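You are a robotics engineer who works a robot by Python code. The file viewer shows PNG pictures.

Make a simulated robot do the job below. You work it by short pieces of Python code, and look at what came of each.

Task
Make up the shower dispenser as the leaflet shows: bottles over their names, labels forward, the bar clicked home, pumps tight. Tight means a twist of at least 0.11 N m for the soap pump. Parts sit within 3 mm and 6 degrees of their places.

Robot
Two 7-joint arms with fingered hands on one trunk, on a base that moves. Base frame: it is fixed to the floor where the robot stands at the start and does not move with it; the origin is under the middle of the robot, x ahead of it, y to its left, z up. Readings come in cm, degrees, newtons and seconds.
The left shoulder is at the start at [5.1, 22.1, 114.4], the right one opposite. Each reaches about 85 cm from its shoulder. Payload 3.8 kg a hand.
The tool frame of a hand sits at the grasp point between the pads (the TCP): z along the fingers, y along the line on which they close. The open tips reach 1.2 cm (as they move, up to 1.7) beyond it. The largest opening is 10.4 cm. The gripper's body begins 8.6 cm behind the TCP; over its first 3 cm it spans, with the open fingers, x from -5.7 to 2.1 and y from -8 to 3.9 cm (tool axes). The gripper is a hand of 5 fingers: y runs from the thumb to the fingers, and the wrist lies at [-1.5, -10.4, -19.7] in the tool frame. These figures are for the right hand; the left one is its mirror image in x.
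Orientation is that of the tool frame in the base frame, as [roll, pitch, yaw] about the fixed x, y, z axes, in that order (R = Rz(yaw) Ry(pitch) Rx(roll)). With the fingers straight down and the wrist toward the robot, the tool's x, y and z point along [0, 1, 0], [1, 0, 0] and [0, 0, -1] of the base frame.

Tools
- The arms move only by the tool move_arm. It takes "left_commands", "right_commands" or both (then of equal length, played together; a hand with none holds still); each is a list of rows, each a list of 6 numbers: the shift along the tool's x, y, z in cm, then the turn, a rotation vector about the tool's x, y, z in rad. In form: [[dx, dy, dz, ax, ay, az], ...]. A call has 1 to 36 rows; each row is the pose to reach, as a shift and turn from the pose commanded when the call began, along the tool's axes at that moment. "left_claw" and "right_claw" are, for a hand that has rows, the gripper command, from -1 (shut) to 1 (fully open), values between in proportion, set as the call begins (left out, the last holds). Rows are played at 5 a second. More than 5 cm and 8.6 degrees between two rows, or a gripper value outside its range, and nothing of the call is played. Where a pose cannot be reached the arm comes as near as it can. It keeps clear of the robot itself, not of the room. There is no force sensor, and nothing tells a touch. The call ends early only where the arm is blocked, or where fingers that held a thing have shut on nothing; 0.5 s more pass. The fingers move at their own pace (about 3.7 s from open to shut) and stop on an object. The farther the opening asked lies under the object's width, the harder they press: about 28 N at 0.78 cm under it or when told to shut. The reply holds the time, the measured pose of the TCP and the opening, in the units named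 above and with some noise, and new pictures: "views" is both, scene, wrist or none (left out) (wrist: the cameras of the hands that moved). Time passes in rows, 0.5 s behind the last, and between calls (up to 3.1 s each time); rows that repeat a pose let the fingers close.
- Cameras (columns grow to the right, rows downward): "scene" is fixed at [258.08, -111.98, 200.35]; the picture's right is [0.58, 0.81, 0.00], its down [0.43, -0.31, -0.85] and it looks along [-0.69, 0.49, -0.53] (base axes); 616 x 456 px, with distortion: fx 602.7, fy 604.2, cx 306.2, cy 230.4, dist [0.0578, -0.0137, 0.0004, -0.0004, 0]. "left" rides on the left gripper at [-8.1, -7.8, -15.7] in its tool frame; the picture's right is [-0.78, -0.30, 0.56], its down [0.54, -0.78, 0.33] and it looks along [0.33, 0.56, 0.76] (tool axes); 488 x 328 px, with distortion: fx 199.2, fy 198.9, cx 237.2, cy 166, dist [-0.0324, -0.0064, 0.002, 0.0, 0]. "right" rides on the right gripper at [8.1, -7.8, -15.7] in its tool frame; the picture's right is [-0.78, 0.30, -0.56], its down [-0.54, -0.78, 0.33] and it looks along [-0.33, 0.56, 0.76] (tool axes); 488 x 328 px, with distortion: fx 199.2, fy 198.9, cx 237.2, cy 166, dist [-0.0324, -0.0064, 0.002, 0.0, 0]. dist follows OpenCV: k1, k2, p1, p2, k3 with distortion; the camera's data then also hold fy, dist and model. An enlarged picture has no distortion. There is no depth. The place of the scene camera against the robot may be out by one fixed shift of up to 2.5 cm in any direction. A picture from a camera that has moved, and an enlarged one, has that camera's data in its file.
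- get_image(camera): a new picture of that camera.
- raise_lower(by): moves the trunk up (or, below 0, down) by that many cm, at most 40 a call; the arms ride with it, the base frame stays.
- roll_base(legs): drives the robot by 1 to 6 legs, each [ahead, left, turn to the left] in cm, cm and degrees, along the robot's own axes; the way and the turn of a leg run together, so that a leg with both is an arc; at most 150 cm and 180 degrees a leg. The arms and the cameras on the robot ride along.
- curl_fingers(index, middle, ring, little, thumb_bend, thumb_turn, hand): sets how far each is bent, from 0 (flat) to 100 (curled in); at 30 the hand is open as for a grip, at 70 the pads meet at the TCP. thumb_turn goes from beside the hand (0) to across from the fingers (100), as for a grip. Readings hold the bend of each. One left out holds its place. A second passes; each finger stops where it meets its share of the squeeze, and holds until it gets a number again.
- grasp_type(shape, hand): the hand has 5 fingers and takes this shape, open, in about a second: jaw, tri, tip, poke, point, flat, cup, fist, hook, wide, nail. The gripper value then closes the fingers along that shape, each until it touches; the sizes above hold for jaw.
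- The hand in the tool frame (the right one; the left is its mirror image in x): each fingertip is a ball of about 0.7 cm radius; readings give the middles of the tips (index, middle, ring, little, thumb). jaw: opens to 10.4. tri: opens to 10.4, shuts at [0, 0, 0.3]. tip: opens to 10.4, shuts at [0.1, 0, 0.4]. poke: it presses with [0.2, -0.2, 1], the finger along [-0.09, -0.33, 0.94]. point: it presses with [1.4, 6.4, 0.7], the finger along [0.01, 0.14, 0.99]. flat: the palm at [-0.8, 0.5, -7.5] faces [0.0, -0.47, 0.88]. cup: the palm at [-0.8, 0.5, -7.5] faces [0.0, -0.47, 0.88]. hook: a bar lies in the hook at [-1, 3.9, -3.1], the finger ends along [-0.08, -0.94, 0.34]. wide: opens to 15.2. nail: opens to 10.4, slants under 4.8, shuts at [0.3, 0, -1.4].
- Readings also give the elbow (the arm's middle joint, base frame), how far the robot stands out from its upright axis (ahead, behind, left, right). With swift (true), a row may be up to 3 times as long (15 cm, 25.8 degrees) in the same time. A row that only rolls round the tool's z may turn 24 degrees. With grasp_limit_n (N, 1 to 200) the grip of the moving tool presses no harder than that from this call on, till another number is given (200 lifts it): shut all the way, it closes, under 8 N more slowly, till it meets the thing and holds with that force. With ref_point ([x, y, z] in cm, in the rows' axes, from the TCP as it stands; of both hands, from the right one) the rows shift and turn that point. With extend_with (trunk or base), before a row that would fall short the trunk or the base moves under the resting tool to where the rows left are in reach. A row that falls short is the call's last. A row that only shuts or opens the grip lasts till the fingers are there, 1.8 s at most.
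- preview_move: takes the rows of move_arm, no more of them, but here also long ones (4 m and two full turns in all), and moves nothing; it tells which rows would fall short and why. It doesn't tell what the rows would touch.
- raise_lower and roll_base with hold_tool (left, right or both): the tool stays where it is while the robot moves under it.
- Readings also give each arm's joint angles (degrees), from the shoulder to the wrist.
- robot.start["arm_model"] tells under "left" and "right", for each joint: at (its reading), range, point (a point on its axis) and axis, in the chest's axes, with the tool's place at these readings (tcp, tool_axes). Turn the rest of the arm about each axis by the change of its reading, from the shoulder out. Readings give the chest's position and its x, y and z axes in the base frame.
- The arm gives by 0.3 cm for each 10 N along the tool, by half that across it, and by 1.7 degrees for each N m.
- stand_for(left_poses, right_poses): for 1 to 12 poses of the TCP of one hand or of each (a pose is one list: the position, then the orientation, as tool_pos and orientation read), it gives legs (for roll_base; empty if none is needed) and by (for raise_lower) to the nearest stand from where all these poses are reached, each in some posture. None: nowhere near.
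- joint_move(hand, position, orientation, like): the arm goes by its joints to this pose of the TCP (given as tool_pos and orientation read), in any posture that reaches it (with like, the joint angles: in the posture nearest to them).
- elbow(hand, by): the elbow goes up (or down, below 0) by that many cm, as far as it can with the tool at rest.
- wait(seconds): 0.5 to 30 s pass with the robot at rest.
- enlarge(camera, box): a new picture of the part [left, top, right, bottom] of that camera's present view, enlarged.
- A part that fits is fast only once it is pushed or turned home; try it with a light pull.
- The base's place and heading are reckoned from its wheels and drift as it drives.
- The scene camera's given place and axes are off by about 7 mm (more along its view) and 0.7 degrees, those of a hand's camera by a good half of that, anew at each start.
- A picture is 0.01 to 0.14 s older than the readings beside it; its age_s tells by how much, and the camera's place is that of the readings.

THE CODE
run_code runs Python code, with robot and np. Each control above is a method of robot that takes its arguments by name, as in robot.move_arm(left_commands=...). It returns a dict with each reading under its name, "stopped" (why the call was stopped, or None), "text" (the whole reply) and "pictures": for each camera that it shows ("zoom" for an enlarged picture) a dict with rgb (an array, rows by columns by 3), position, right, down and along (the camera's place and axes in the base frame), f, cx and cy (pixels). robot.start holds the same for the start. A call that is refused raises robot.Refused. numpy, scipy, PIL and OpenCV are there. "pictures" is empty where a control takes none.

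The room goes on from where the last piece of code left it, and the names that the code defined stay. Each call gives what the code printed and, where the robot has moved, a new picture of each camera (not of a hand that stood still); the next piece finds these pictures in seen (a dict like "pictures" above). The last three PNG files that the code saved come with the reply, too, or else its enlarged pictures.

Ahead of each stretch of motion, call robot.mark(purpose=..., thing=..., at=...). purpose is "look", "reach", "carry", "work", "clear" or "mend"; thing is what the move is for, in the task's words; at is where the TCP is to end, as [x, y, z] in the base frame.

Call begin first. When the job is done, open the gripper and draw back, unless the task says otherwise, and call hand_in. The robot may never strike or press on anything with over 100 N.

Request:
begin()

```text
The code runs in /workdir/runs/start0.
time_s: 0.0
left_tool_pos: [53.06, 12.71, 117.74]
left_orientation: [-180.0, 0.1, 90.1]
left_finger_gap: 10.36
left_shape: jaw
left_bend: [30.0, 30.0, 30.0, 30.0, 30.0, 97.0]
left_fingertips: [[-0.52, 5.9, 0.27], [1.08, 5.96, 0.41], [2.81, 6.01, 0.08], [4.32, 5.68, -1.93], [0.01, -5.89, 0.16]]
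left_joint angles: [92.7, 28.8, -41.6, 99.2, 54.0, -115.2, 46.1]
left_elbow: [32.05, 34.51, 114.08]
right_tool_pos: [39.88, -29.59, 119.5]
right_orientation: [180.0, 0.0, 90.0]
right_finger_gap: 10.36
right_shape: jaw
right_bend: [30.0, 30.0, 30.0, 30.0, 30.0, 97.0]
right_fingertips: [[0.69, 5.81, 0.29], [-1.08, 5.89, 0.38], [-2.82, 5.88, 0.03], [-4.34, 5.65, -1.82], [-0.01, -5.89, 0.25]]
right_joint angles: [82.9, 66.3, -21.3, 120.7, 82.6, -115.2, 41.0]
right_elbow: [18.08, -48.51, 113.97]
trunk travel left (down, up): [-22.2, 23.4]
robot x, y, heading: [-0.27, 0.12, -0.2]
stands out: [60.7, 35.9, 42.2, 56.3]
chest position: [1.23, -0.07, 114.85]
chest axes: [[0.9895, 0.0, -0.1444], [0.0, 1.0, 0.0], [0.1444, 0.0, 0.9895]]
at 0 s; pictures: scene, right, left
```

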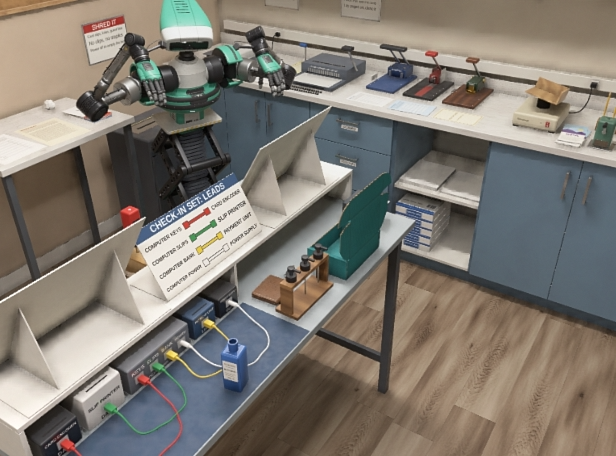

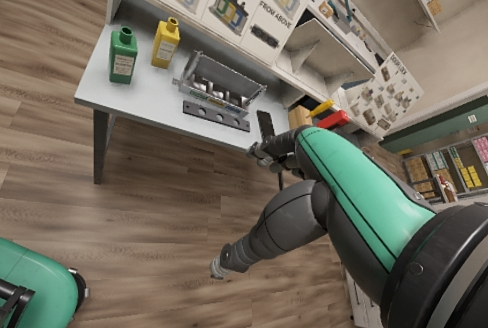

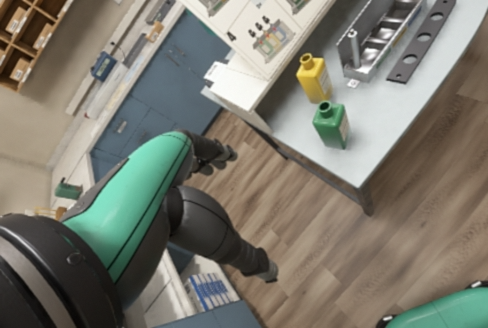

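```python
import numpy as np, cv2, json
from PIL import Image
s=robot.start
print(s.keys())
print(s['arm_model'])
for k,p in s['pictures'].items():
    print(k,{a:b for a,b in p.items() if a!='rgb'})
r=robot.enlarge(camera='right',box=[80,0,300,148])
print({a:b for a,b in r['pictures']['zoom'].items() if a!='rgb'}, r['pictures']['zoom']['rgb'].shape)
r=robot.enlarge(camera='left',box=[190,0,480,195])
r=robot.enlarge(camera='scene',box=[190,210,410,410])
```

```text
dict_keys(['stopped', 'text', 'time_s', 'left_tool_pos', 'left_orientation', 'left_finger_gap', 'left_shape', 'left_bend', 'left_fingertips', 'left_joint angles', 'left_elbow', 'right_tool_pos', 'right_orientation', 'right_finger_gap', 'right_shape', 'right_bend', 'right_fingertips', 'right_joint angles', 'right_elbow', 'trunk travel left (down, up)', 'robot x, y, heading', 'stands out', 'chest position', 'chest axes', 'pictures', 'arm_model'])
{'left': {'at': [92.67, 28.76, -41.62, 99.23, 54.0, -115.17, 46.12], 'range': [[-66.0, 170.0], [-23.0, 147.0], [-147.0, 147.0], [2.0, 144.0], [-164.0, 164.0], [-115.0, 115.0], [-172.0, 172.0]], 'point': [[3.97, 15.21, 0.02], [3.97, 22.12, 0.02], [11.64, 26.33, 0.38], [30.38, 34.44, 3.47], [34.54, 28.73, 11.78], [37.66, 14.19, 28.4], [41.57, 14.19, 24.53]], 'axis': [[0.0, -1.0, 0.0], [-0.0468, 0.0, 0.9989], [-0.8757, -0.4811, -0.041], [0.3903, -0.6554, -0.6466], [-0.14, 0.6519, -0.7453], [-0.5068, -0.6938, -0.5117], [-0.7103, -0.0003, 0.7039]], 'slides': [False, False, False, False, False, False, False], 'tcp': [50.84, 12.69, 10.38], 'tool_axes': [[-0.0008, 1.0, -0.0004], [0.9896, 0.0009, 0.1437], [0.1437, -0.0003, -0.9896]]}, 'right': {'at': [82.95, 66.31, -21.33, 120.74, 82.56, -115.17, 40.97], 'range': [[-66.0, 170.0], [-23.0, 147.0], [-147.0, 147.0], [2.0, 144.0], [-164.0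, 164.0], [-115.0, 115.0], [-172.0, 172.0]], 'point': [[3.97, -15.2, 0.02], [3.97, -22.1, 0.02], [7.46, -30.13, -0.41], [16.93, -48.41, 1.2], [20.49, -44.29, 10.65], [24.47, -31.05, 28.15], [28.37, -31.05, 24.28]], 'axis': [[0.0, -1.0, 0.0], [-0.1225, 0.0, -0.9925], [0.3988, -0.9157, -0.0492], [-0.802, -0.3743, 0.4655], [0.1784, 0.5937, 0.7846], [0.4614, -0.7548, 0.4662], [0.7107, -0.0001, -0.7035]], 'slides': [False, False, False, False, False, False, False], 'tcp': [37.65, -29.55, 10.13], 'tool_axes': [[-0.0002, 1.0, -0.0003], [0.9895, 0.0002, 0.1442], [0.1442, -0.0003, -0.9895]]}}
scene {'position': array([ 258.08, -111.98,  200.35]), 'right': array([0.5804, 0.8143, 0.    ]), 'down': array([ 0.4283, -0.3053, -0.8505]), 'along': array([-0.6926,  0.4937, -0.526 ]), 'f': 602.7, 'cx': 306.2, 'cy': 230.4, 'fy': 604.2, 'dist': array([ 0.0578, -0.0137,  0.0004, -0.0004,  0.    ]), 'model': 'radial', 'age_s': 0.13}
right {'position': array([ 32.08, -21.43, 135.18]), 'right': array([ 0.2953, -0.776 ,  0.5574]), 'down': array([-0.7774, -0.5343, -0.332 ]), 'along': array([ 0.5554, -0.3352, -0.761 ]), 'f': 199.2, 'cx': 237.2, 'cy': 166.0, 'fy': 198.9, 'dist': array([-0.0324, -0.0064,  0.002 ,  0.    ,  0.    ]), 'model': 'radial', 'age_s': 0.134}
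left {'position': array([ 45.31,   4.67, 133.55]), 'right': array([-0.2943, -0.7762, -0.5575]), 'down': array([-0.7768,  0.5342, -0.3336]), 'along': array([ 0.5567,  0.3349, -0.7602]), 'f': 199.2, 'cx': 237.2, 'cy': 166.0, 'fy': 198.9, 'dist': array([-0.0324, -0.0064,  0.002 ,  0.    ,  0.    ]), 'model': 'radial', 'age_s': 0.116}
{'position': array([ 32.08, -21.43, 135.18]), 'right': array([ 0.2953, -0.776 ,  0.5574]), 'down': array([-0.7774, -0.5343, -0.332 ]), 'along': array([ 0.5554, -0.3352, -0.761 ]), 'f': 405.5, 'cx': 349.2, 'cy': 364.3, 'age_s': 0.134} (327, 488, 3)
at 0 s; pictures: 002_zoom.png, 003_zoom.png, 004_zoom.png
```

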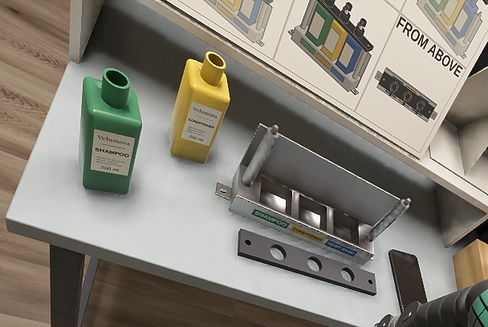

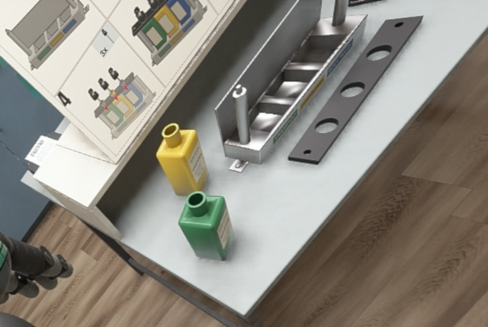

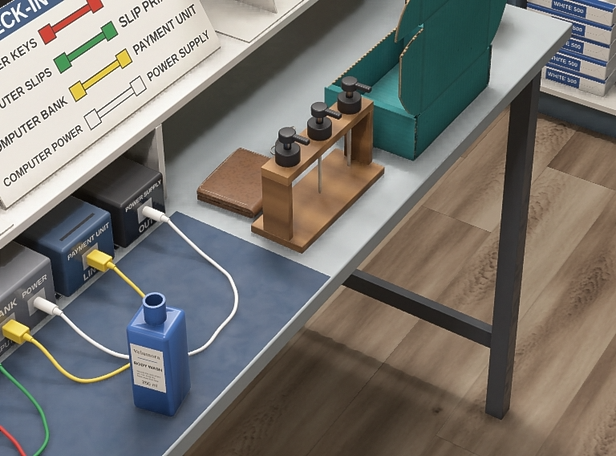

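```python
def zoom(cam,box,name=None,rot=None,scale=2):
    r=robot.enlarge(camera=cam,box=box)
    p=r['pictures']['zoom']
    if name:
        im=Image.fromarray(p['rgb'])
        im=im.resize((im.width*scale,im.height*scale),Image.LANCZOS)
        if rot: im=im.rotate(rot,expand=True,resample=Image.BICUBIC)
        im.save(name)
    return p
a=zoom('right',[170,0,310,94],'a.png')
b=zoom('left',[185,0,325,94],'b.png')
c=zoom('right',[340,40,470,140],'c.png')
```

```text
at 0 s; pictures: a.png, b.png, c.png
```

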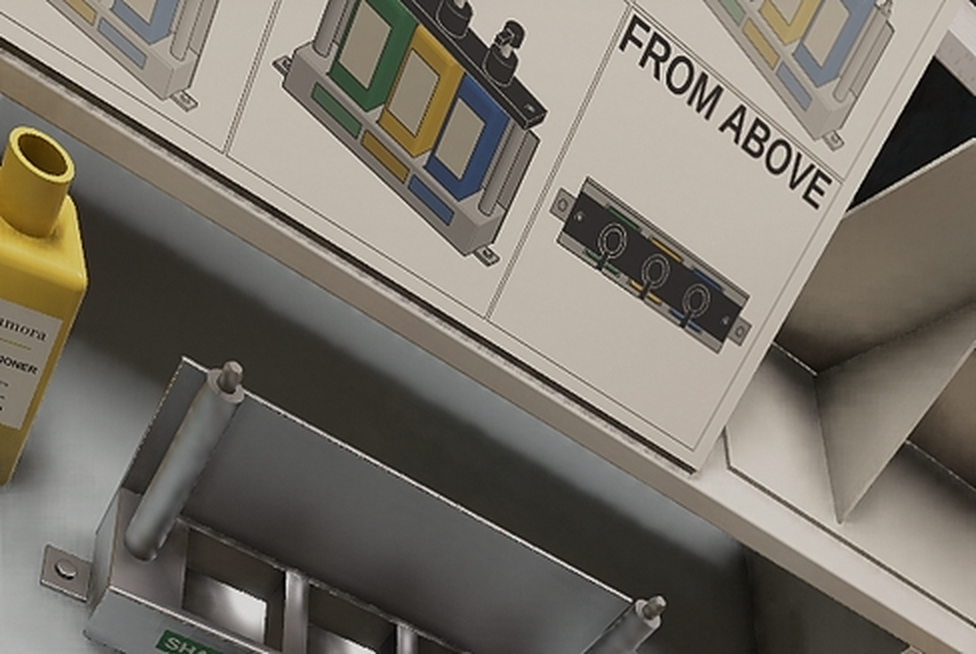

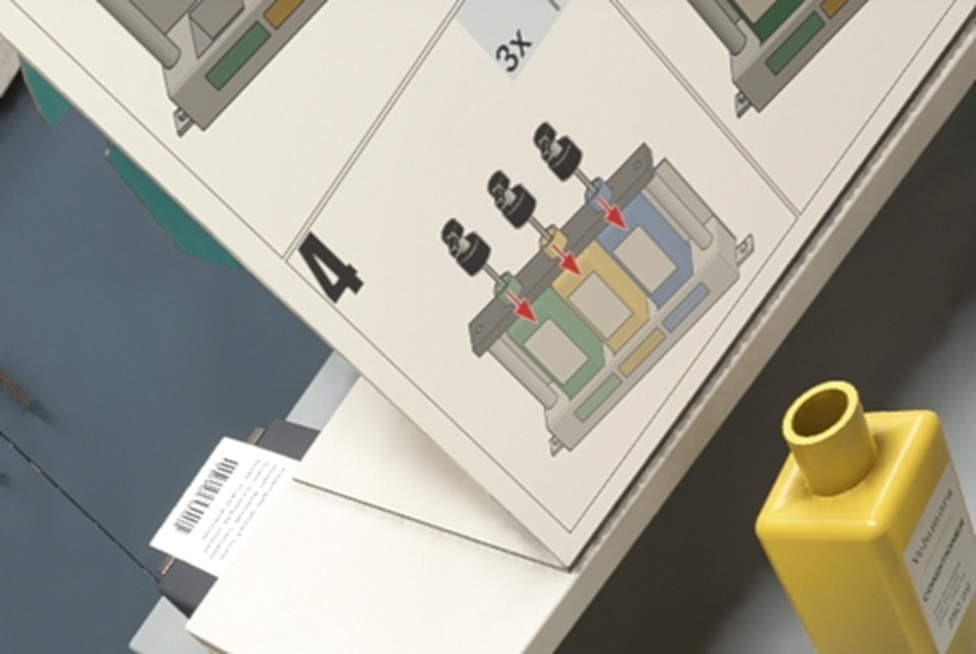

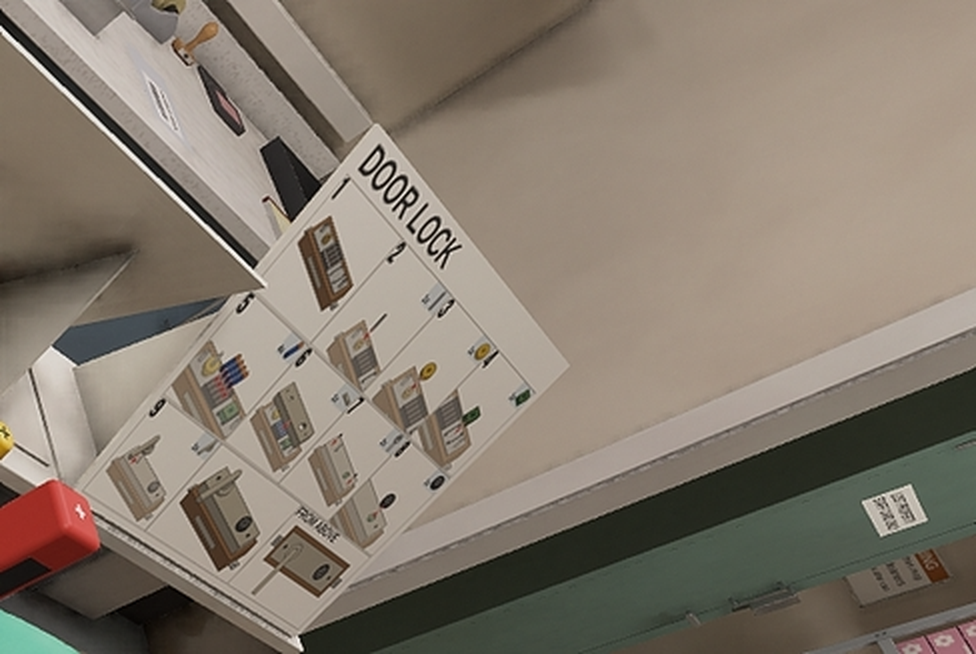

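```python
from scipy.spatial.transform import Rotation as Rot
def ray(p,uv):
    u,v=uv
    f=p['f']; fy=p.get('fy',f)
    if 'dist' in p:
        K=np.array([[f,0,p['cx']],[0,fy,p['cy']],[0,0,1]])
        x,y=cv2.undistortPoints(np.array([[[u,v]]],float),K,np.array(p['dist'],float))[0,0]
    else:
        x=(u-p['cx'])/f; y=(v-p['cy'])/fy
    d=np.array(p['along'])+x*np.array(p['right'])+y*np.array(p['down'])
    return np.array(p['position'],float),d/np.linalg.norm(d)
def proj(p,X):
    X=np.atleast_2d(np.array(X,float))-p['position']
    z=X@p['along']; x=X@p['right']/z; y=X@p['down']/z
    if 'dist' in p:
        k1,k2,p1,p2,k3=p['dist']; r2=x*x+y*y
        s=1+k1*r2+k2*r2**2+k3*r2**3
        x,y=x*s+2*p1*x*y+p2*(r2+2*x*x), y*s+p1*(r2+2*y*y)+2*p2*x*y
    return np.stack([p['f']*x+p['cx'],p.get('fy',p['f'])*y+p['cy']],-1)
def onz(p,uv,z):
    o,d=ray(p,uv); return o+d*(z-o[2])/d[2]
def tri(*obs):
    A=np.zeros((3,3)); b=np.zeros(3); rs=[]
    for p,uv in obs:
        o,d=ray(p,uv); M=np.eye(3)-np.outer(d,d); A+=M; b+=M@o; rs.append((o,M))
    X=np.linalg.solve(A,b)
    return X,[round(float(np.linalg.norm(M@(X-o))),2) for o,M in rs]
def h(uv,s=2): return ((uv[0]+0.5)/s-0.5,(uv[1]+0.5)/s-0.5)
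np.set_printoptions(precision=2,suppress=True,linewidth=160)
R0=zoom('right',[160,40,280,140],'a.png')
L0=zoom('left',[325,0,470,98],'b.png')
print(R0['rgb'].shape,L0['rgb'].shape)
```

```text
(327, 488, 3) (327, 488, 3)
at 0 s; pictures: a.png, b.png
```

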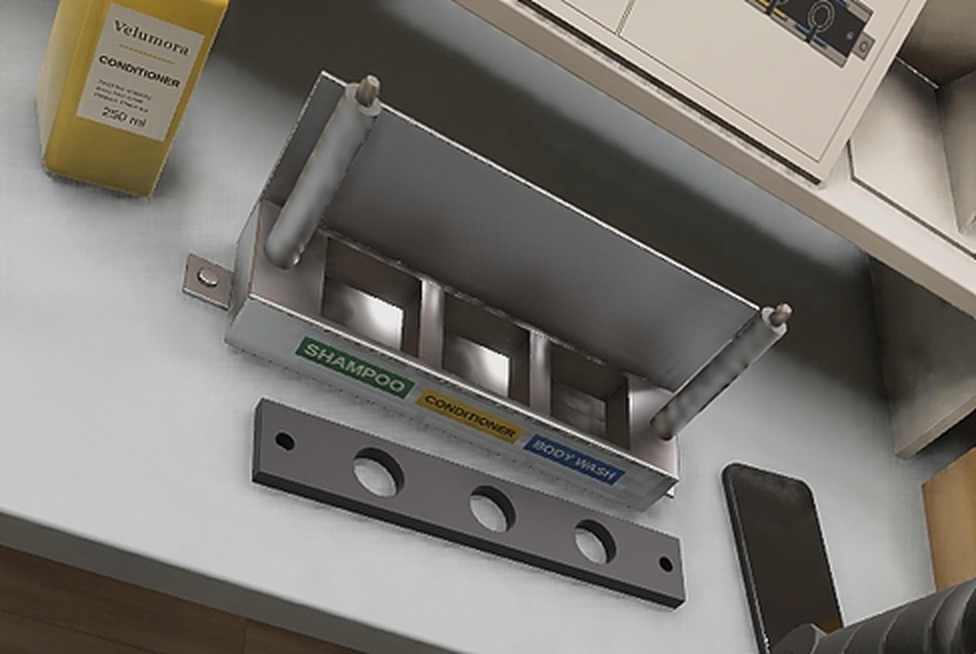

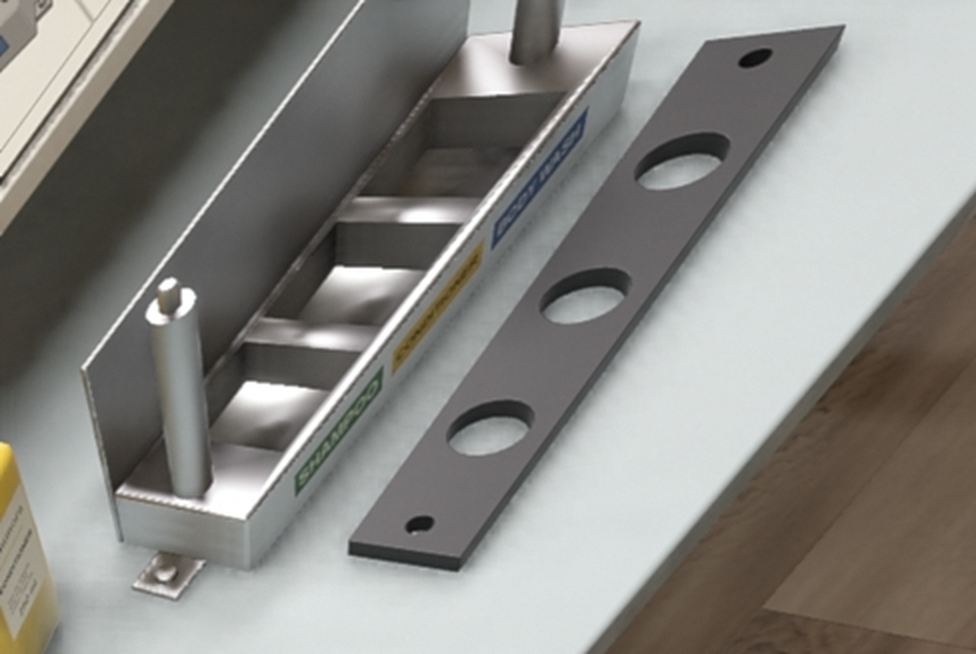

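```python
pairs={'pinL':((370,80),(168,283)),'postL':((363,100),(171,305)),'h1':((285,440),(420,524)),'h2':((379,472),(491,427)),'h3':((493,508),(585,295)),'h4':((595,542),(682,160)),'h5':((666,564),(756,57)),
'bFL':((259,398),(349,541)),'bNL':((252,472),(461,558)),'bFR':((679,538),(706,42)),'bNR':((684,600),(845,25)),'hL':((250,293),(247,519)),'hR':((675,478),(640,21)),'rivet':((207,275),(166,572)),'backL':((323,71),(82,370)),'hLb':((225,342),(247,569))}
for k,(a,b) in pairs.items(): print(k,*tri((R0,h(a)),(L0,h(b))))
R1=zoom('right',[65,5,200,110],'a.png')
L1=zoom('left',[250,45,410,160],'b.png')
```

```text
pinL [ 81.76 -15.15 100.36] [0.15, 0.15]
postL [ 81.92 -15.24  99.26] [0.18, 0.18]
h1 [ 74.75 -20.18  87.28] [0.15, 0.15]
h2 [ 76.93 -24.6   87.12] [0.12, 0.12]
h3 [ 79.88 -30.45  87.02] [0.1, 0.1]
h4 [ 82.82 -36.37  86.88] [0.04, 0.04]
h5 [ 85.02 -40.81  86.86] [0.04, 0.04]
bFL [ 76.02 -18.18  87.22] [0.11, 0.11]
bNL [ 72.1  -19.87  87.33] [0.01, 0.01]
bFR [ 87.44 -40.95  86.81] [0.09, 0.09]
bNR [ 83.56 -42.66  86.92] [0.02, 0.02]
hL [ 78.27 -15.34  89.94] [0.22, 0.22]
hR [ 87.97 -38.24  89.65] [0.04, 0.04]
rivet [ 80.77 -12.95  86.75] [0.18, 0.18]
backL [ 84.75 -12.88  96.91] [0.26, 0.26]
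hLb [ 78.57 -15.38  86.18] [0.12, 0.12]
at 0 s; pictures: a.png, b.png
```

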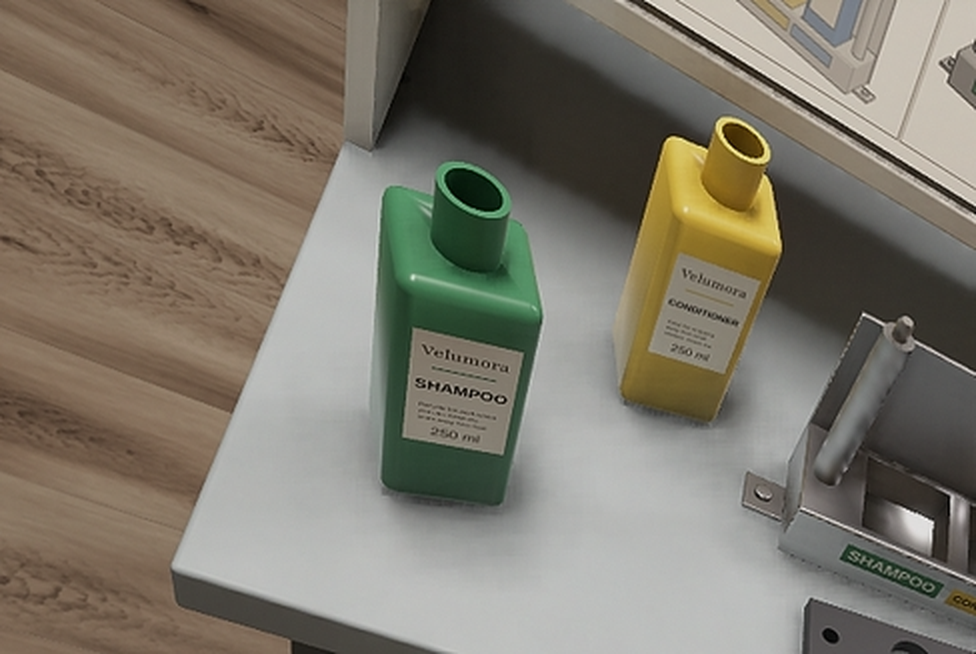

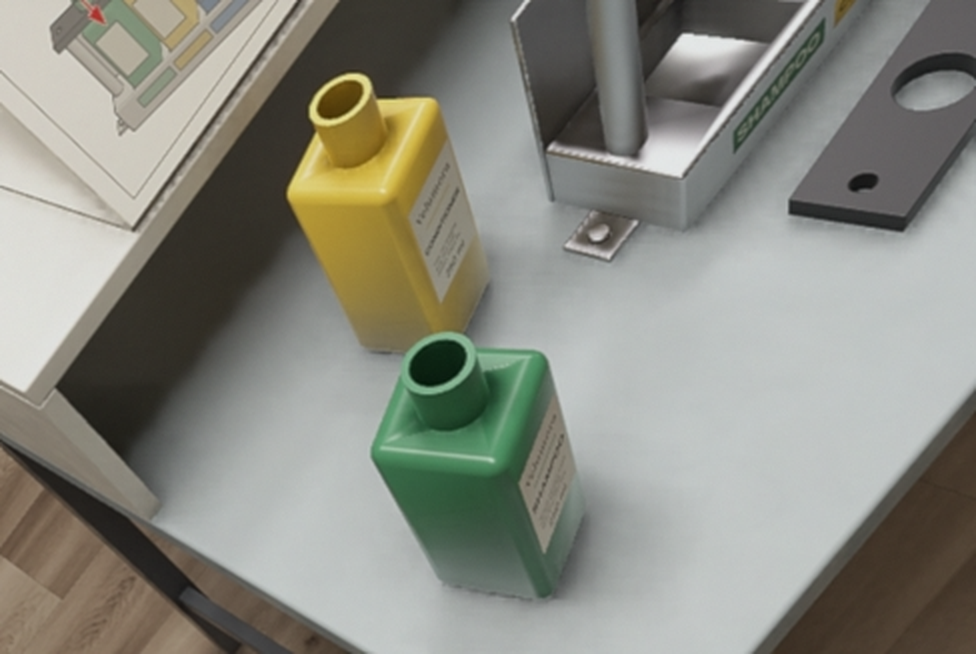

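```python
pairs={'gTop':((472,189),(439,363)),'yTop':((742,140),(341,98)),'gLabTL':((413,327),(520,483)),'gLabTR':((524,352),(558,398)),'gLabBL':((402,438),(544,553)),'gLabBR':((504,454),(579,474)),
'yLabTL':((680,252),(410,211)),'yLabTR':((755,280),(449,137)),'yLabBL':((648,351),(441,302)),'yLabBR':((724,374),(477,232)),'hutchfoot':((371,151),(158,508))}
for k,(a,b) in pairs.items(): print(k,*tri((R1,h(a)),(L1,h(b))))
S=s['pictures']
print('corner',tri((S['right'],(74,96)),(S['left'],(359,188))))
def ortho(p,z,x0,x1,y0,y1,res=0.3,grid=20):
    xs=np.arange(x1,x0,-res); ys=np.arange(y1,y0,-res)
    X,Y=np.meshgrid(xs,ys,indexing='ij')
    P=np.stack([X.ravel(),Y.ravel(),np.full(X.size,z)],-1)
    uv=proj(p,P); zz=(P-p['position'])@p['along']
    c=zz/np.linalg.norm(P-p['position'],axis=1)
    uv[c<0.45]=-10
    im=cv2.remap(p['rgb'],uv[:,0].reshape(X.shape).astype('f4'),uv[:,1].reshape(X.shape).astype('f4'),cv2.INTER_CUBIC)
    if grid:
        ov=im.copy()
        for x in np.arange(np.ceil(x0/grid)*grid,x1,grid):
            r=int(round((x1-x)/res)); cv2.line(ov,(0,r),(im.shape[1],r),(255,255,0),1); cv2.putText(im,'%g'%x,(2,r-2),0,0.4,(255,0,0),1); cv2.putText(ov,'%g'%x,(2,r-2),0,0.4,(255,0,0),1)
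        for y in np.arange(np.ceil(y0/grid)*grid,y1,grid):
            c=int(round((y1-y)/res)); cv2.line(ov,(c,0),(c,im.shape[0]),(255,255,0),1); cv2.putText(im,'%g'%y,(c+2,12),0,0.4,(255,0,0),1);cv2.putText(ov,'%g'%y,(c+2,12),0,0.4,(255,0,0),1)
        im=cv2.addWeighted(im,0.7,ov,0.3,0)
    return im
Image.fromarray(ortho(S['scene'],86.2,-80,260,-160,240,0.4)).save('a.png')
Image.fromarray(ortho(S['scene'],0,-80,260,-160,240,0.4)).save('b.png')
Image.fromarray(np.hstack([ortho(S['left'],0,-20,260,-60,240,0.5),ortho(S['right'],86.2,20,160,-120,30,0.25)])).save('c.png')
```

```text
gTop [ 69.48  -1.67 100.94] [0.27, 0.27]
yTop [ 83.35  -5.44 100.64] [0.25, 0.25]
gLabTL [66.34 -1.89 96.52] [0.26, 0.26]
gLabTR [68.71 -4.73 96.38] [0.43, 0.43]
gLabBL [66.4  -1.91 90.49] [0.2, 0.2]
gLabBR [68.72 -4.8  90.54] [0.36, 0.36]
yLabTL [80.11 -5.49 96.29] [0.2, 0.2]
yLabTR [82.03 -8.4  96.36] [0.17, 0.17]
yLabBL [80.11 -5.44 90.19] [0.24, 0.24]
yLabBR [82.32 -8.52 90.14] [0.27, 0.27]
hutchfoot [83.49 10.76 85.83] [0.45, 0.45]
corner (array([57.24,  1.03, 87.19]), [0.28, 0.28])
at 0 s; pictures: a.png, b.png, c.png
```

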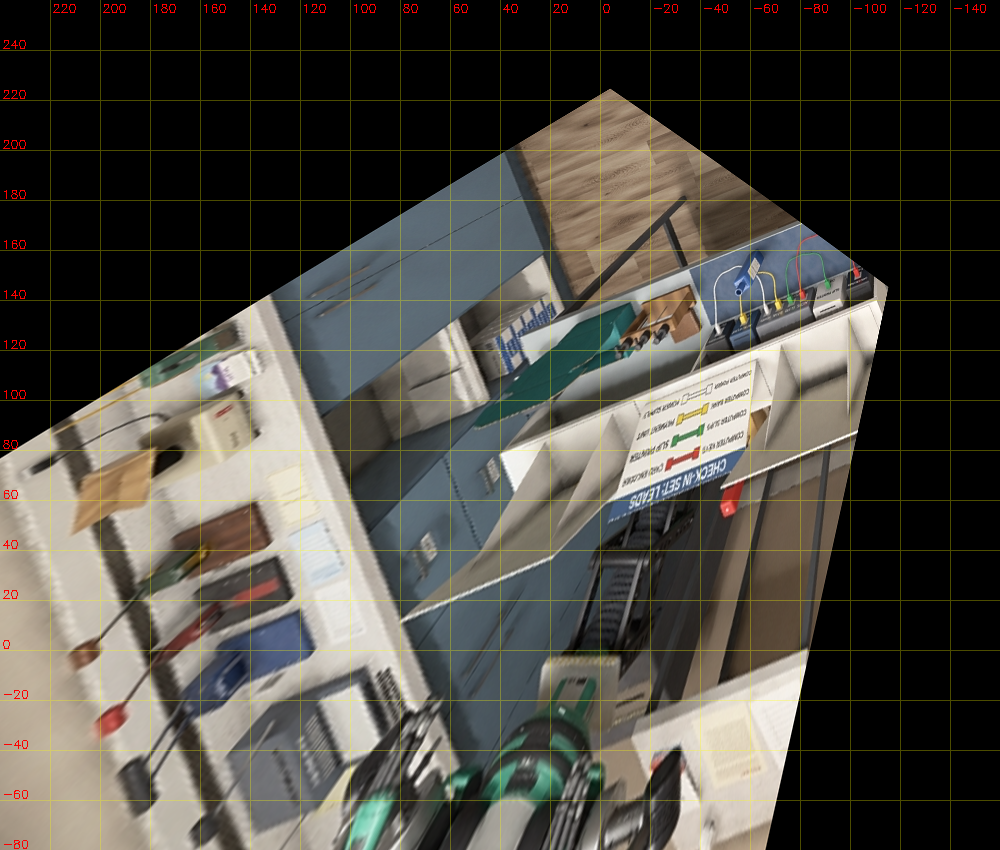

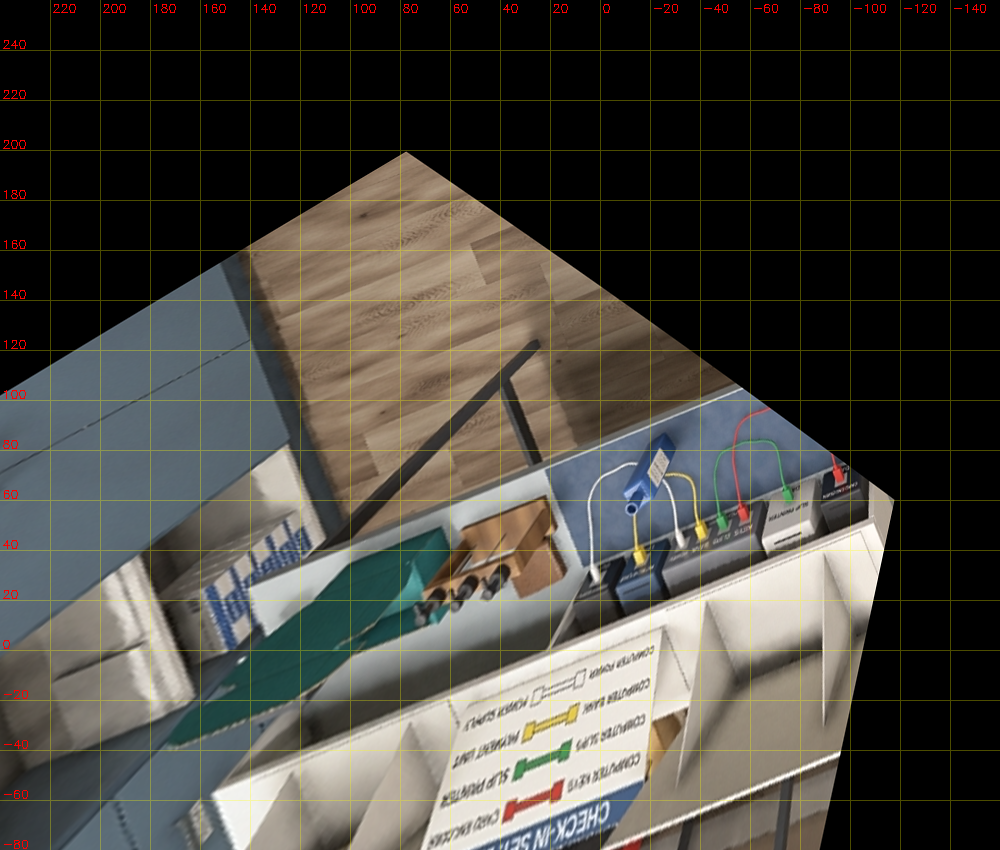

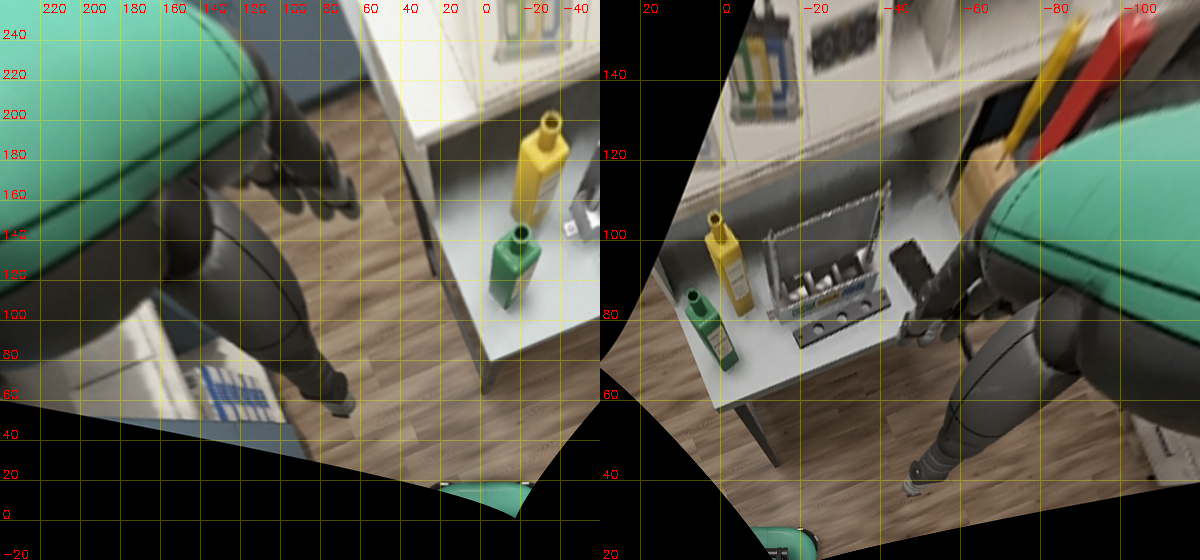

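```python
SP=zoom('scene',[250,238,356,322],'a.png')
SB=zoom('scene',[185,325,288,401],'b.png')
SR=zoom('scene',[0,0,330,250],'c.png')
```

```text
at 0 s; pictures: a.png, b.png, c.png
```

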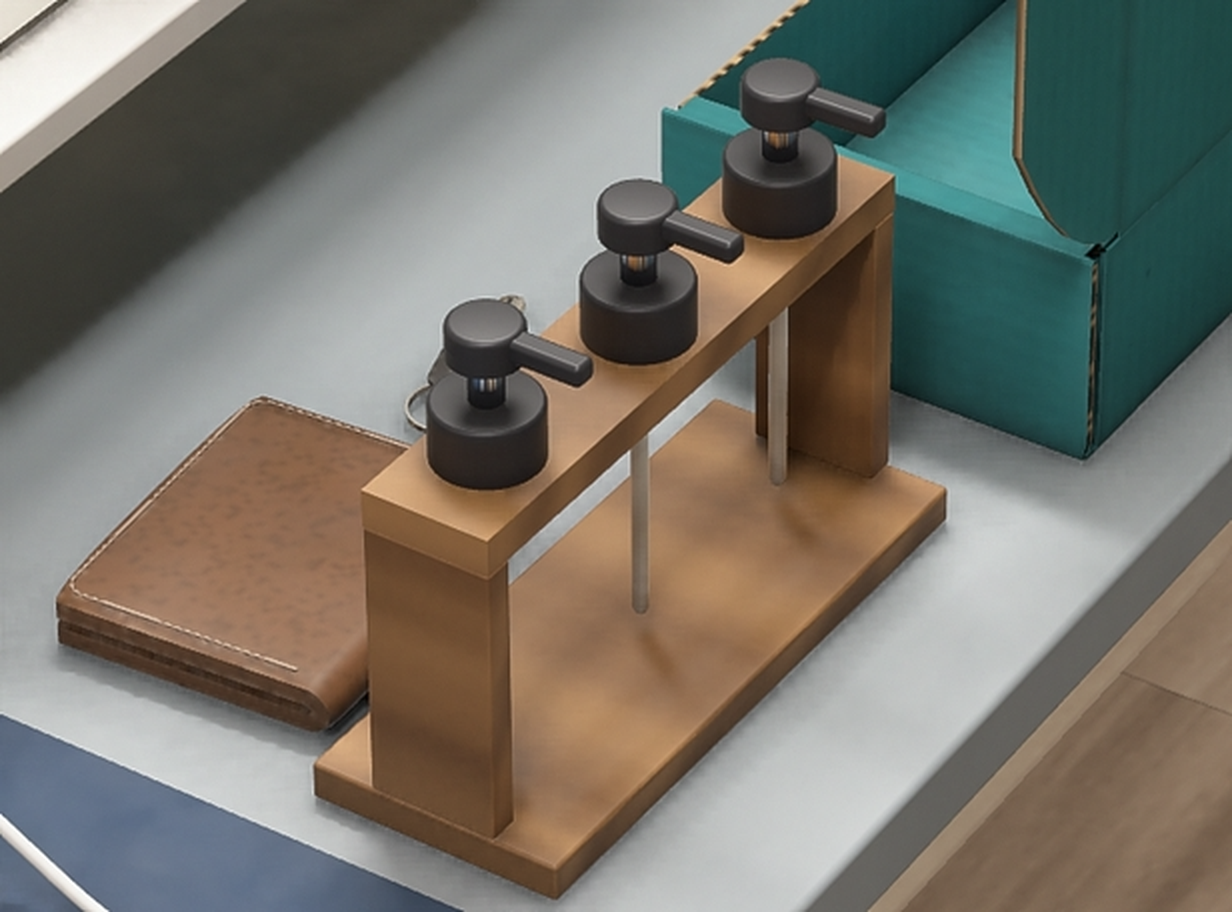

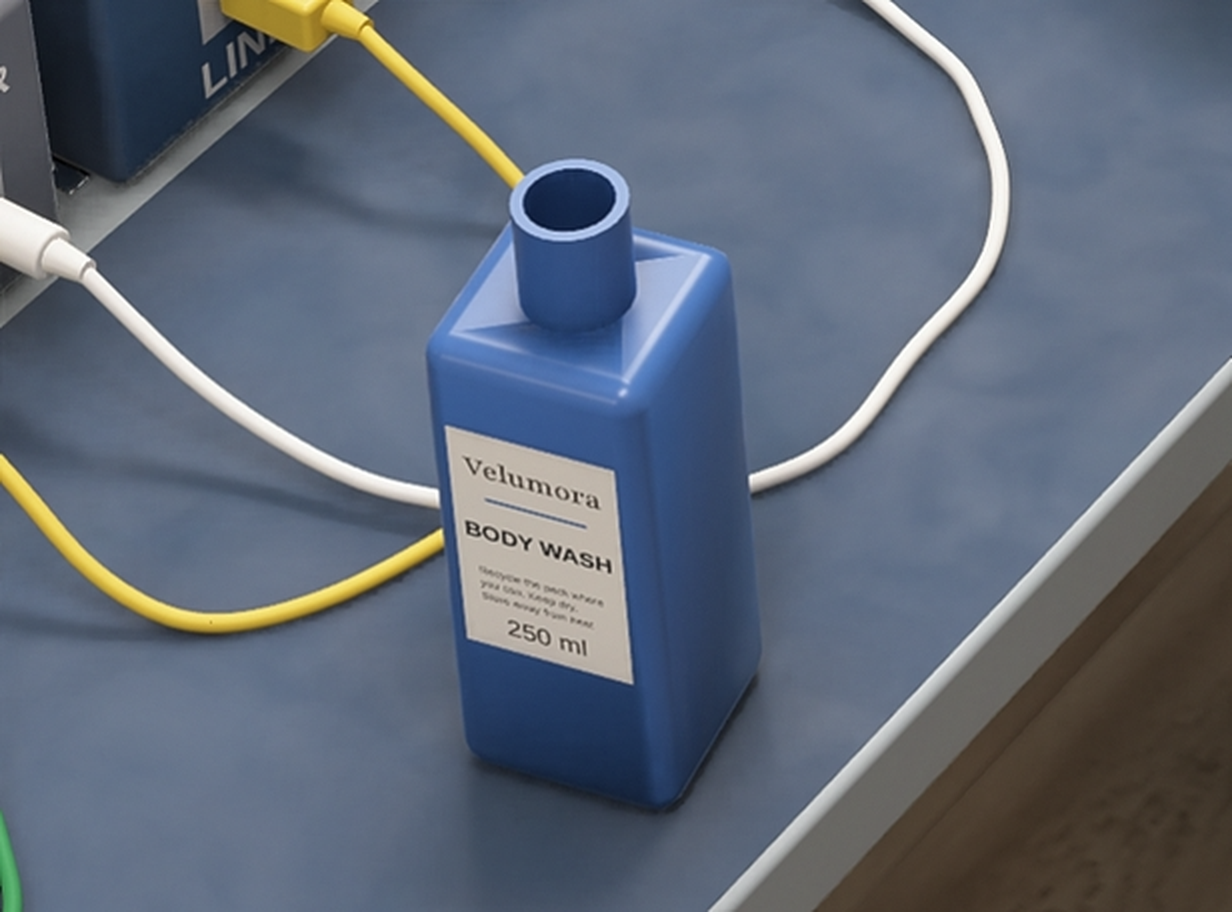

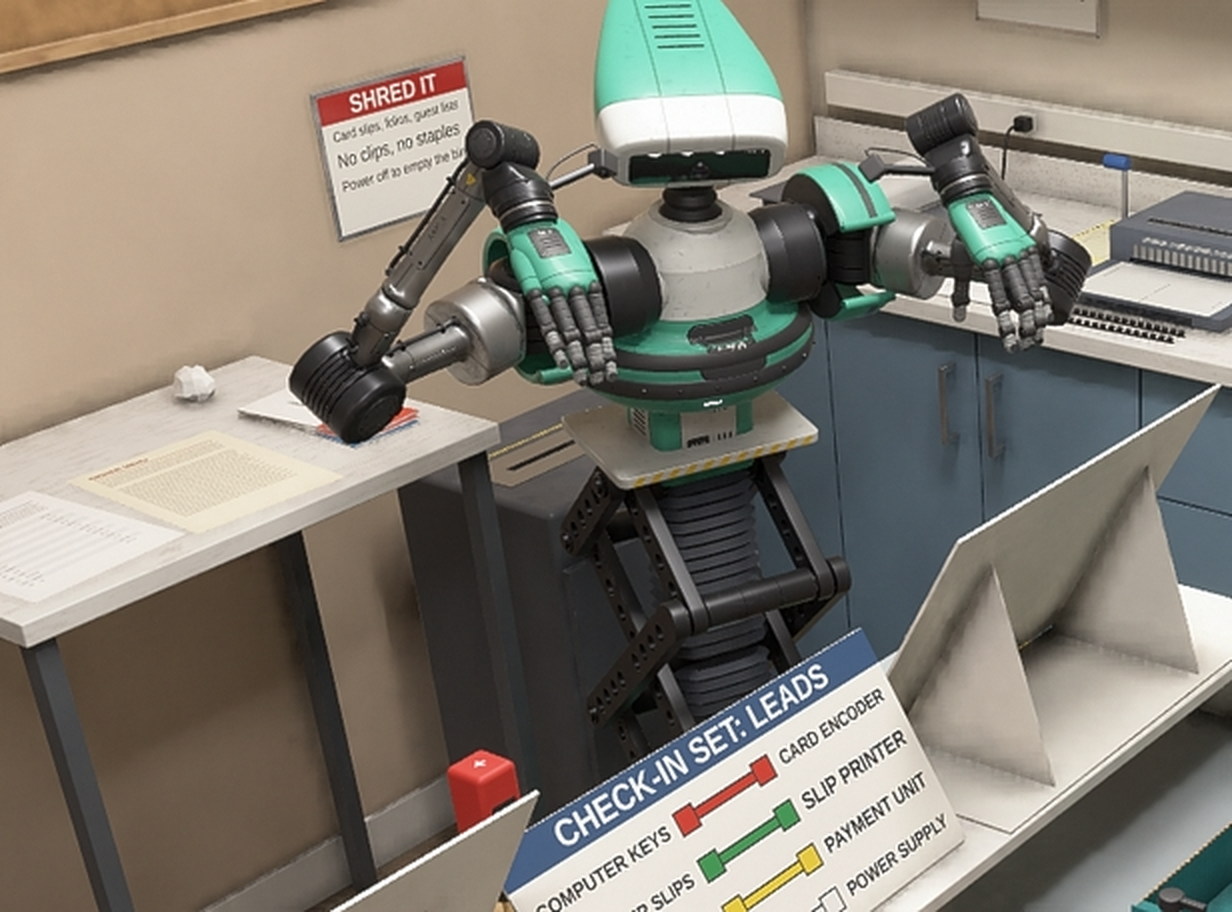

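```python
TH=np.radians(23.0); U=np.array([np.cos(TH),np.sin(TH),0]); V=np.array([-np.sin(TH),np.cos(TH),0]); Z=np.array([0,0,1.]); O=np.array([57.5,1.0,0])
def toB(X): X=np.array(X,float)-O; return np.array([X@U,X@V,X[2]])
def frB(u,v,z=0): return O+u*U+v*V+z*Z
def zat(p,uv,xy):
    o,d=ray(p,uv); t=((np.array(xy[:2])-o[:2])@d[:2])/(d[:2]@d[:2]); return o+t*d
ZT=86.2
for n,uv in [('rack base near',(556,898)),('rack base left',(314,794)),('rack base right',(946,519)),('box corner',(1085,460))]:
    print(n,toB(onz(SP,h(uv),ZT)))
A=onz(SP,h((556,898)),ZT); print(zat(SP,h((556,868)),A))
zb=zat(SP,h((556,868)),A)[2]
B=onz(SP,h((495,838)),zb); zt=zat(SP,h((489,540)),B); print(toB(B),zt)
for uv in [(488,449),(638,325),(780,202)]:
    print(toB(onz(SP,h(uv),zt[2])))
c=onz(SP,h((638,325)),zt[2])
for n,uv in [('collar top',(638,279)),('head top',(637,200)),('head bottom',(637,232)),('tube end',(640,611)),('collarL',(579,300)),('collarR',(698,300)),('headL',(597,215)),('headR',(678,215)),('tubeL',(631,520)),('tubeR',(650,520))]:
    X=zat(SP,h(uv),c); print(n,toB(X),(X-c)@SP['right'])
print('spout',toB(onz(SP,h((736,246)),zat(SP,h((637,215)),c)[2])))
print('blue top',toB(onz(SB,h((570,198)),100.8)))
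for uv in [(445,425),(614,471)]: print(toB(onz(SB,h(uv),96.4)))
for uv in [(467,638),(633,684)]: print(toB(onz(SB,h(uv),90.3)))
for uv in [(466,755),(665,815),(762,672),(707,912),(1232,362)]: print(toB(onz(SB,h(uv),86.2)))
print('table behind',[toB(onz(SR,h(uv),z)) for z in (75,90) for uv in [(498,425),(25,625),(250,355)]])
print('leaflet bottom right',toB(tri((R0,h((820,180))),(SR,h((948,833))))[0]),tri((R0,h((820,180))),(SR,h((948,833))))[1])
print('shelf',toB(zat(L1,h((50,395)),[83.49,10.76])),toB(zat(L1,h((28,393)),[83.49,10.76])))
print('robot',toB([0,0,0]))
for n,X in [('g',[69.48,-1.67,100.9]),('y',[83.35,-5.44,100.6]),('pinL',[81.8,-15.2,100.4]),('bar',[79.88,-30.45,87])]: print(n,toB(X))
AM=s['arm_model']
def fk_chest(hand,q):
    m=AM[hand]; R=np.eye(3); t=np.zeros(3); pts=[]; axs=[]
    for i in range(7):
        a=np.array(m['axis'][i]); a=a/np.linalg.norm(a); p=np.array(m['point'][i])
        pts.append(R@p+t); axs.append(R@a)
        Ri=cv2.Rodrigues(a*np.radians(q[i]-m['at'][i]))[0]
        t=t+R@(p-Ri@p); R=R@Ri
    T=Rot.from_matrix(np.array(m['tool_axes']).T).as_matrix()
    return R@np.array(m['tcp'])+t,R@T,np.array(pts),np.array(axs)
for hd in ('left','right'):
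    p,R,pts,axs=fk_chest(hd,AM[hd]['at']); print(hd,(pts-p)@R,axs@R)
```

```text
rack base near [ 67.79 -68.65  86.2 ]
rack base left [ 59.87 -68.43  86.2 ]
rack base right [ 68.46 -48.63  86.2 ]
box corner [ 70.52 -44.02  86.2 ]
[146.73 -35.7   87.23]
[ 65.75 -68.46  87.23] [144.76 -36.35  97.18]
[ 63.56 -65.15  97.18]
[ 63.97 -58.25  97.18]
[ 64.24 -51.12  97.18]
collar top [ 63.97 -58.25  98.7 ] 0.001547367495963758
head top [ 63.95 -58.26 101.28] -0.022668522479322373
head bottom [ 63.95 -58.26 100.24] -0.023810493351009224
tube end [ 64.01 -58.23  87.4 ] 0.04596465457216424
collarL [ 62.62 -59.11  98.02] -1.5979973116615849
collarR [ 65.37 -57.41  98.02] 1.6269416296960373
headL [ 63.04 -58.84 100.8 ] -1.0983109164828173
headR [ 64.89 -57.69 100.8 ] 1.0788640946529036
tubeL [ 63.8  -58.36  90.57] -0.20061194042107114
tubeR [ 64.25 -58.08  90.57] 0.3256776956944785
spout [ 66.97 -58.13 100.79]
blue top [ 67.74 -97.71 100.8 ]
[  66.5  -100.69   96.4 ]
[ 70.21 -99.94  96.4 ]
[  66.43 -100.59   90.3 ]
[ 70.15 -99.83  90.3 ]
[  65.75 -100.23   86.2 ]
[ 70.35 -99.38  86.2 ]
[ 69.68 -95.03  86.2 ]
[  72.68 -101.06   86.2 ]
[ 73.09 -81.82  86.2 ]
table behind [array([-111.69,   43.24,   75.  ]), array([-112.46,  -38.71,   75.  ]), array([-169.94,   44.71,   75.  ]), array([-81.51,  16.24,  90.  ]), array([-82.19, -55.9 ,  90.  ]), array([-132.79,   17.54,   90.  ])]
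leaflet bottom right [ 37.53 -52.81  97.37] [4.65, 4.65]
shelf [27.83 -0.78 97.2 ] [27.97 -0.11 98.3 ]
robot [-53.32  21.55   0.  ]
g [  9.98  -7.14 100.9 ]
y [ 21.28 -16.03 100.6 ]
pinL [ 16.04 -24.41 100.4 ]
bar [  8.31 -37.69  87.  ]
left [[  2.56 -47.87   3.52]
 [  9.47 -47.86   3.51]
 [ 13.68 -40.22   4.26]
 [ 21.77 -21.22   3.89]
 [ 16.05 -15.92  -3.73]
 [  1.5  -10.45 -19.73]
 [  1.5   -7.14 -15.34]] [[-1.   -0.    0.  ]
 [-0.    0.1  -1.  ]
 [-0.48 -0.87 -0.09]
 [-0.66  0.29  0.7 ]
 [ 0.65 -0.25  0.72]
 [-0.69 -0.58  0.43]
 [-0.   -0.6  -0.8 ]]
right [[ 14.36 -34.78   5.14]
 [  7.46 -34.78   5.15]
 [ -0.57 -31.39   6.08]
 [-18.85 -21.8    5.85]
 [-14.74 -16.91  -2.98]
 [ -1.5  -10.44 -19.73]
 [ -1.5   -7.14 -15.34]] [[-1.   -0.    0.  ]
 [ 0.   -0.26  0.96]
 [-0.92  0.39  0.11]
 [-0.37 -0.73 -0.58]
 [ 0.59  0.29 -0.75]
 [-0.76  0.52 -0.39]
 [-0.    0.6   0.8 ]]
at 0 s; pictures: none, as the robot has not moved
```

```python
def onplane(p,uv,n,X0):
    o,d=ray(p,uv); return o+d*((np.array(X0)-o)@n)/(d@n)
print(toB(onplane(L1,h((50,395)),U,frB(27.7,0))),toB(onplane(L1,h((28,393)),U,frB(27.7,0))))
for z in (98.5,101,103):
  print(z,toB(onz(R0,h((820,180)),z)),toB(onz(L1,h((133,227)),z)),toB(onz(L1,h((28,393)),z)))
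bl=onplane(L1,h((133,227)),U,frB(28.5,0)); br=onplane(R0,h((820,180)),U,frB(28.5,0)); print(toB(bl),toB(br))
print(toB(onplane(SR,h((1218,385)),V,bl)),toB(onplane(SR,h((957,540)),V,br)))
X,e=tri((SR,h((482,763))),(S['right'],(345,117)));print('red',toB(X),e)
def Rt(yawB,tilt=0):
    # tool down, tool y at yawB degrees in bench frame
    return Rot.from_euler('xyz',[180,0,90+np.degrees(TH)+yawB],degrees=True).as_matrix()@Rot.from_euler('x',tilt,degrees=True).as_matrix()
def pose6(p,R): return [float(x) for x in p]+[float(x) for x in Rot.from_matrix(R).as_euler('xyz',degrees=True)]
r=robot.stand_for(left_poses=[pose6(frB(10,-7,97),Rt(17)),pose6(frB(21,-16,97),Rt(12)),pose6(frB(16,-36,114),Rt(0)),pose6(frB(16,-29,101),Rt(100)),pose6(frB(16,-29,101),Rt(-140))],right_poses=[pose6(frB(16,-42,101),Rt(140)),pose6(frB(16,-42,101),Rt(-100))])
print(r['text'])
```

```text
[27.7  -0.75 97.33] [27.7  -0.05 98.55]
98.5 [ 30.33 -53.24  98.5 ] [28.71 -9.16 98.5 ] [27.76 -0.07 98.5 ]
101 [ 26.07 -50.34 101.  ] [ 25.97  -7.93 101.  ] [ 25.08   0.52 101.  ]
103 [ 22.67 -48.02 103.  ] [ 23.77  -6.94 103.  ] [ 22.94   0.99 103.  ]
[28.5  -9.06 98.69] [ 28.5  -51.99  99.58]
[ 44.07  -9.06 127.66] [ 44.72 -51.99 128.45]
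red [  9.85 -74.48 109.06] [1.26, 1.26]
legs: [[52.5, -45.0, 0.0], [0.0, 0.0, 30.0]]
by: 10.0
at 0 s; pictures: scene
```

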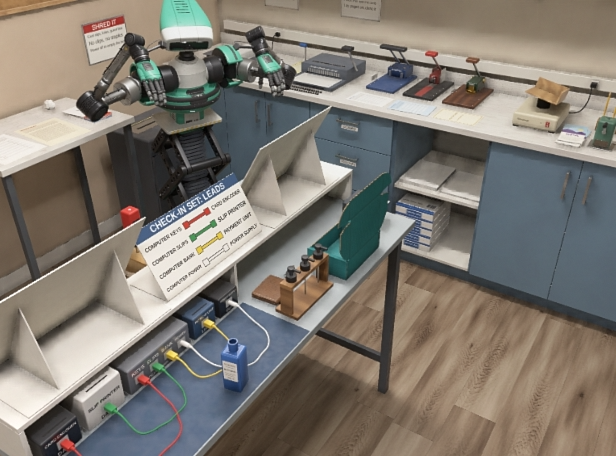

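```python
from scipy.optimize import least_squares
def ik(hand,p,R,q0,margin=3,w=0.0005):
    rg=np.array(AM[hand]['range']); lo=rg[:,0]+margin; hi=rg[:,1]-margin
    q=np.clip(np.array(q0,float),lo,hi)
    for it in range(60):
        pp,RR,pts,axs=fk_chest(hand,q)
        e=np.r_[p-pp,20*cv2.Rodrigues(R@RR.T)[0].ravel()]
        if np.linalg.norm(e)<0.02: break
        J=np.vstack([np.cross(axs,pp-pts).T,20*axs.T])*np.pi/180
        act=np.ones(7,bool)
        for k in range(3):
            Ja=J*act; dq=Ja.T@np.linalg.solve(Ja@Ja.T+1e-3*np.eye(6),e)
            bad=((q>=hi-1e-6)&(dq>0))|((q<=lo+1e-6)&(dq<0))
            if not bad.any(): break
            act&=~bad
        m=np.abs(dq).max()
        if m>15: dq*=15/m
        q=np.clip(q+dq,lo,hi)
    return q,np.linalg.norm(e)
def Rr(yaw,tilt=0): return Rot.from_euler('xyz',[180,0,90+yaw],degrees=True).as_matrix()@Rot.from_euler('x',tilt,degrees=True).as_matrix()
def yawrange(hand,P,cz,pitch):
    C=Rot.from_euler('y',pitch,degrees=True).as_matrix(); c=np.array([1.2,0,cz])
    p=C.T@(np.array(P)-c)
    q0,e=ik(hand,p,C.T@Rr(0),AM[hand]['at'])
    if e>0.1: return None
    out=[]
    for sg in (-1,1):
        q=q0;y=0
        while abs(y)<260:
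            q,e=ik(hand,p,C.T@Rr(y+10*sg),q)
            if e>0.1: break
            y+=10*sg
        out.append(y)
    return out
for cz,pt in [(115,8.3),(125,4),(135,0)]:
    for x in (40,45,50,55):
        print(cz,x,[ (y,yawrange('right',[x,y,101],cz,pt)) for y in (-20,-7,7)])
```

```text
115 40 [(-20, None), (-7, [-120, 240]), (7, [-100, 230])]
115 45 [(-20, [-120, 210]), (-7, [-120, 220]), (7, [-100, 190])]
115 50 [(-20, [-130, 200]), (-7, [-130, 200]), (7, [-80, 160])]
115 55 [(-20, [-140, 150]), (-7, [-120, 150]), (7, [-70, 130])]
125 40 [(-20, None), (-7, [-110, 240]), (7, [-90, 240])]
125 45 [(-20, [-110, 220]), (-7, [-110, 230]), (7, [-100, 220])]
125 50 [(-20, [-120, 210]), (-7, [-120, 210]), (7, [-90, 160])]
125 55 [(-20, [-140, 190]), (-7, [-140, 170]), (7, [-70, 130])]
135 40 [(-20, [-90, 230]), (-7, [-80, 240]), (7, [-80, 240])]
135 45 [(-20, [-100, 220]), (-7, [-90, 230]), (7, [-90, 210])]
135 50 [(-20, [-110, 210]), (-7, [-100, 210]), (7, [-90, 150])]
135 55 [(-20, [-130, 180]), (-7, [-130, 150]), (7, [-70, 120])]
at 0 s; pictures: none, as the robot has not moved
```

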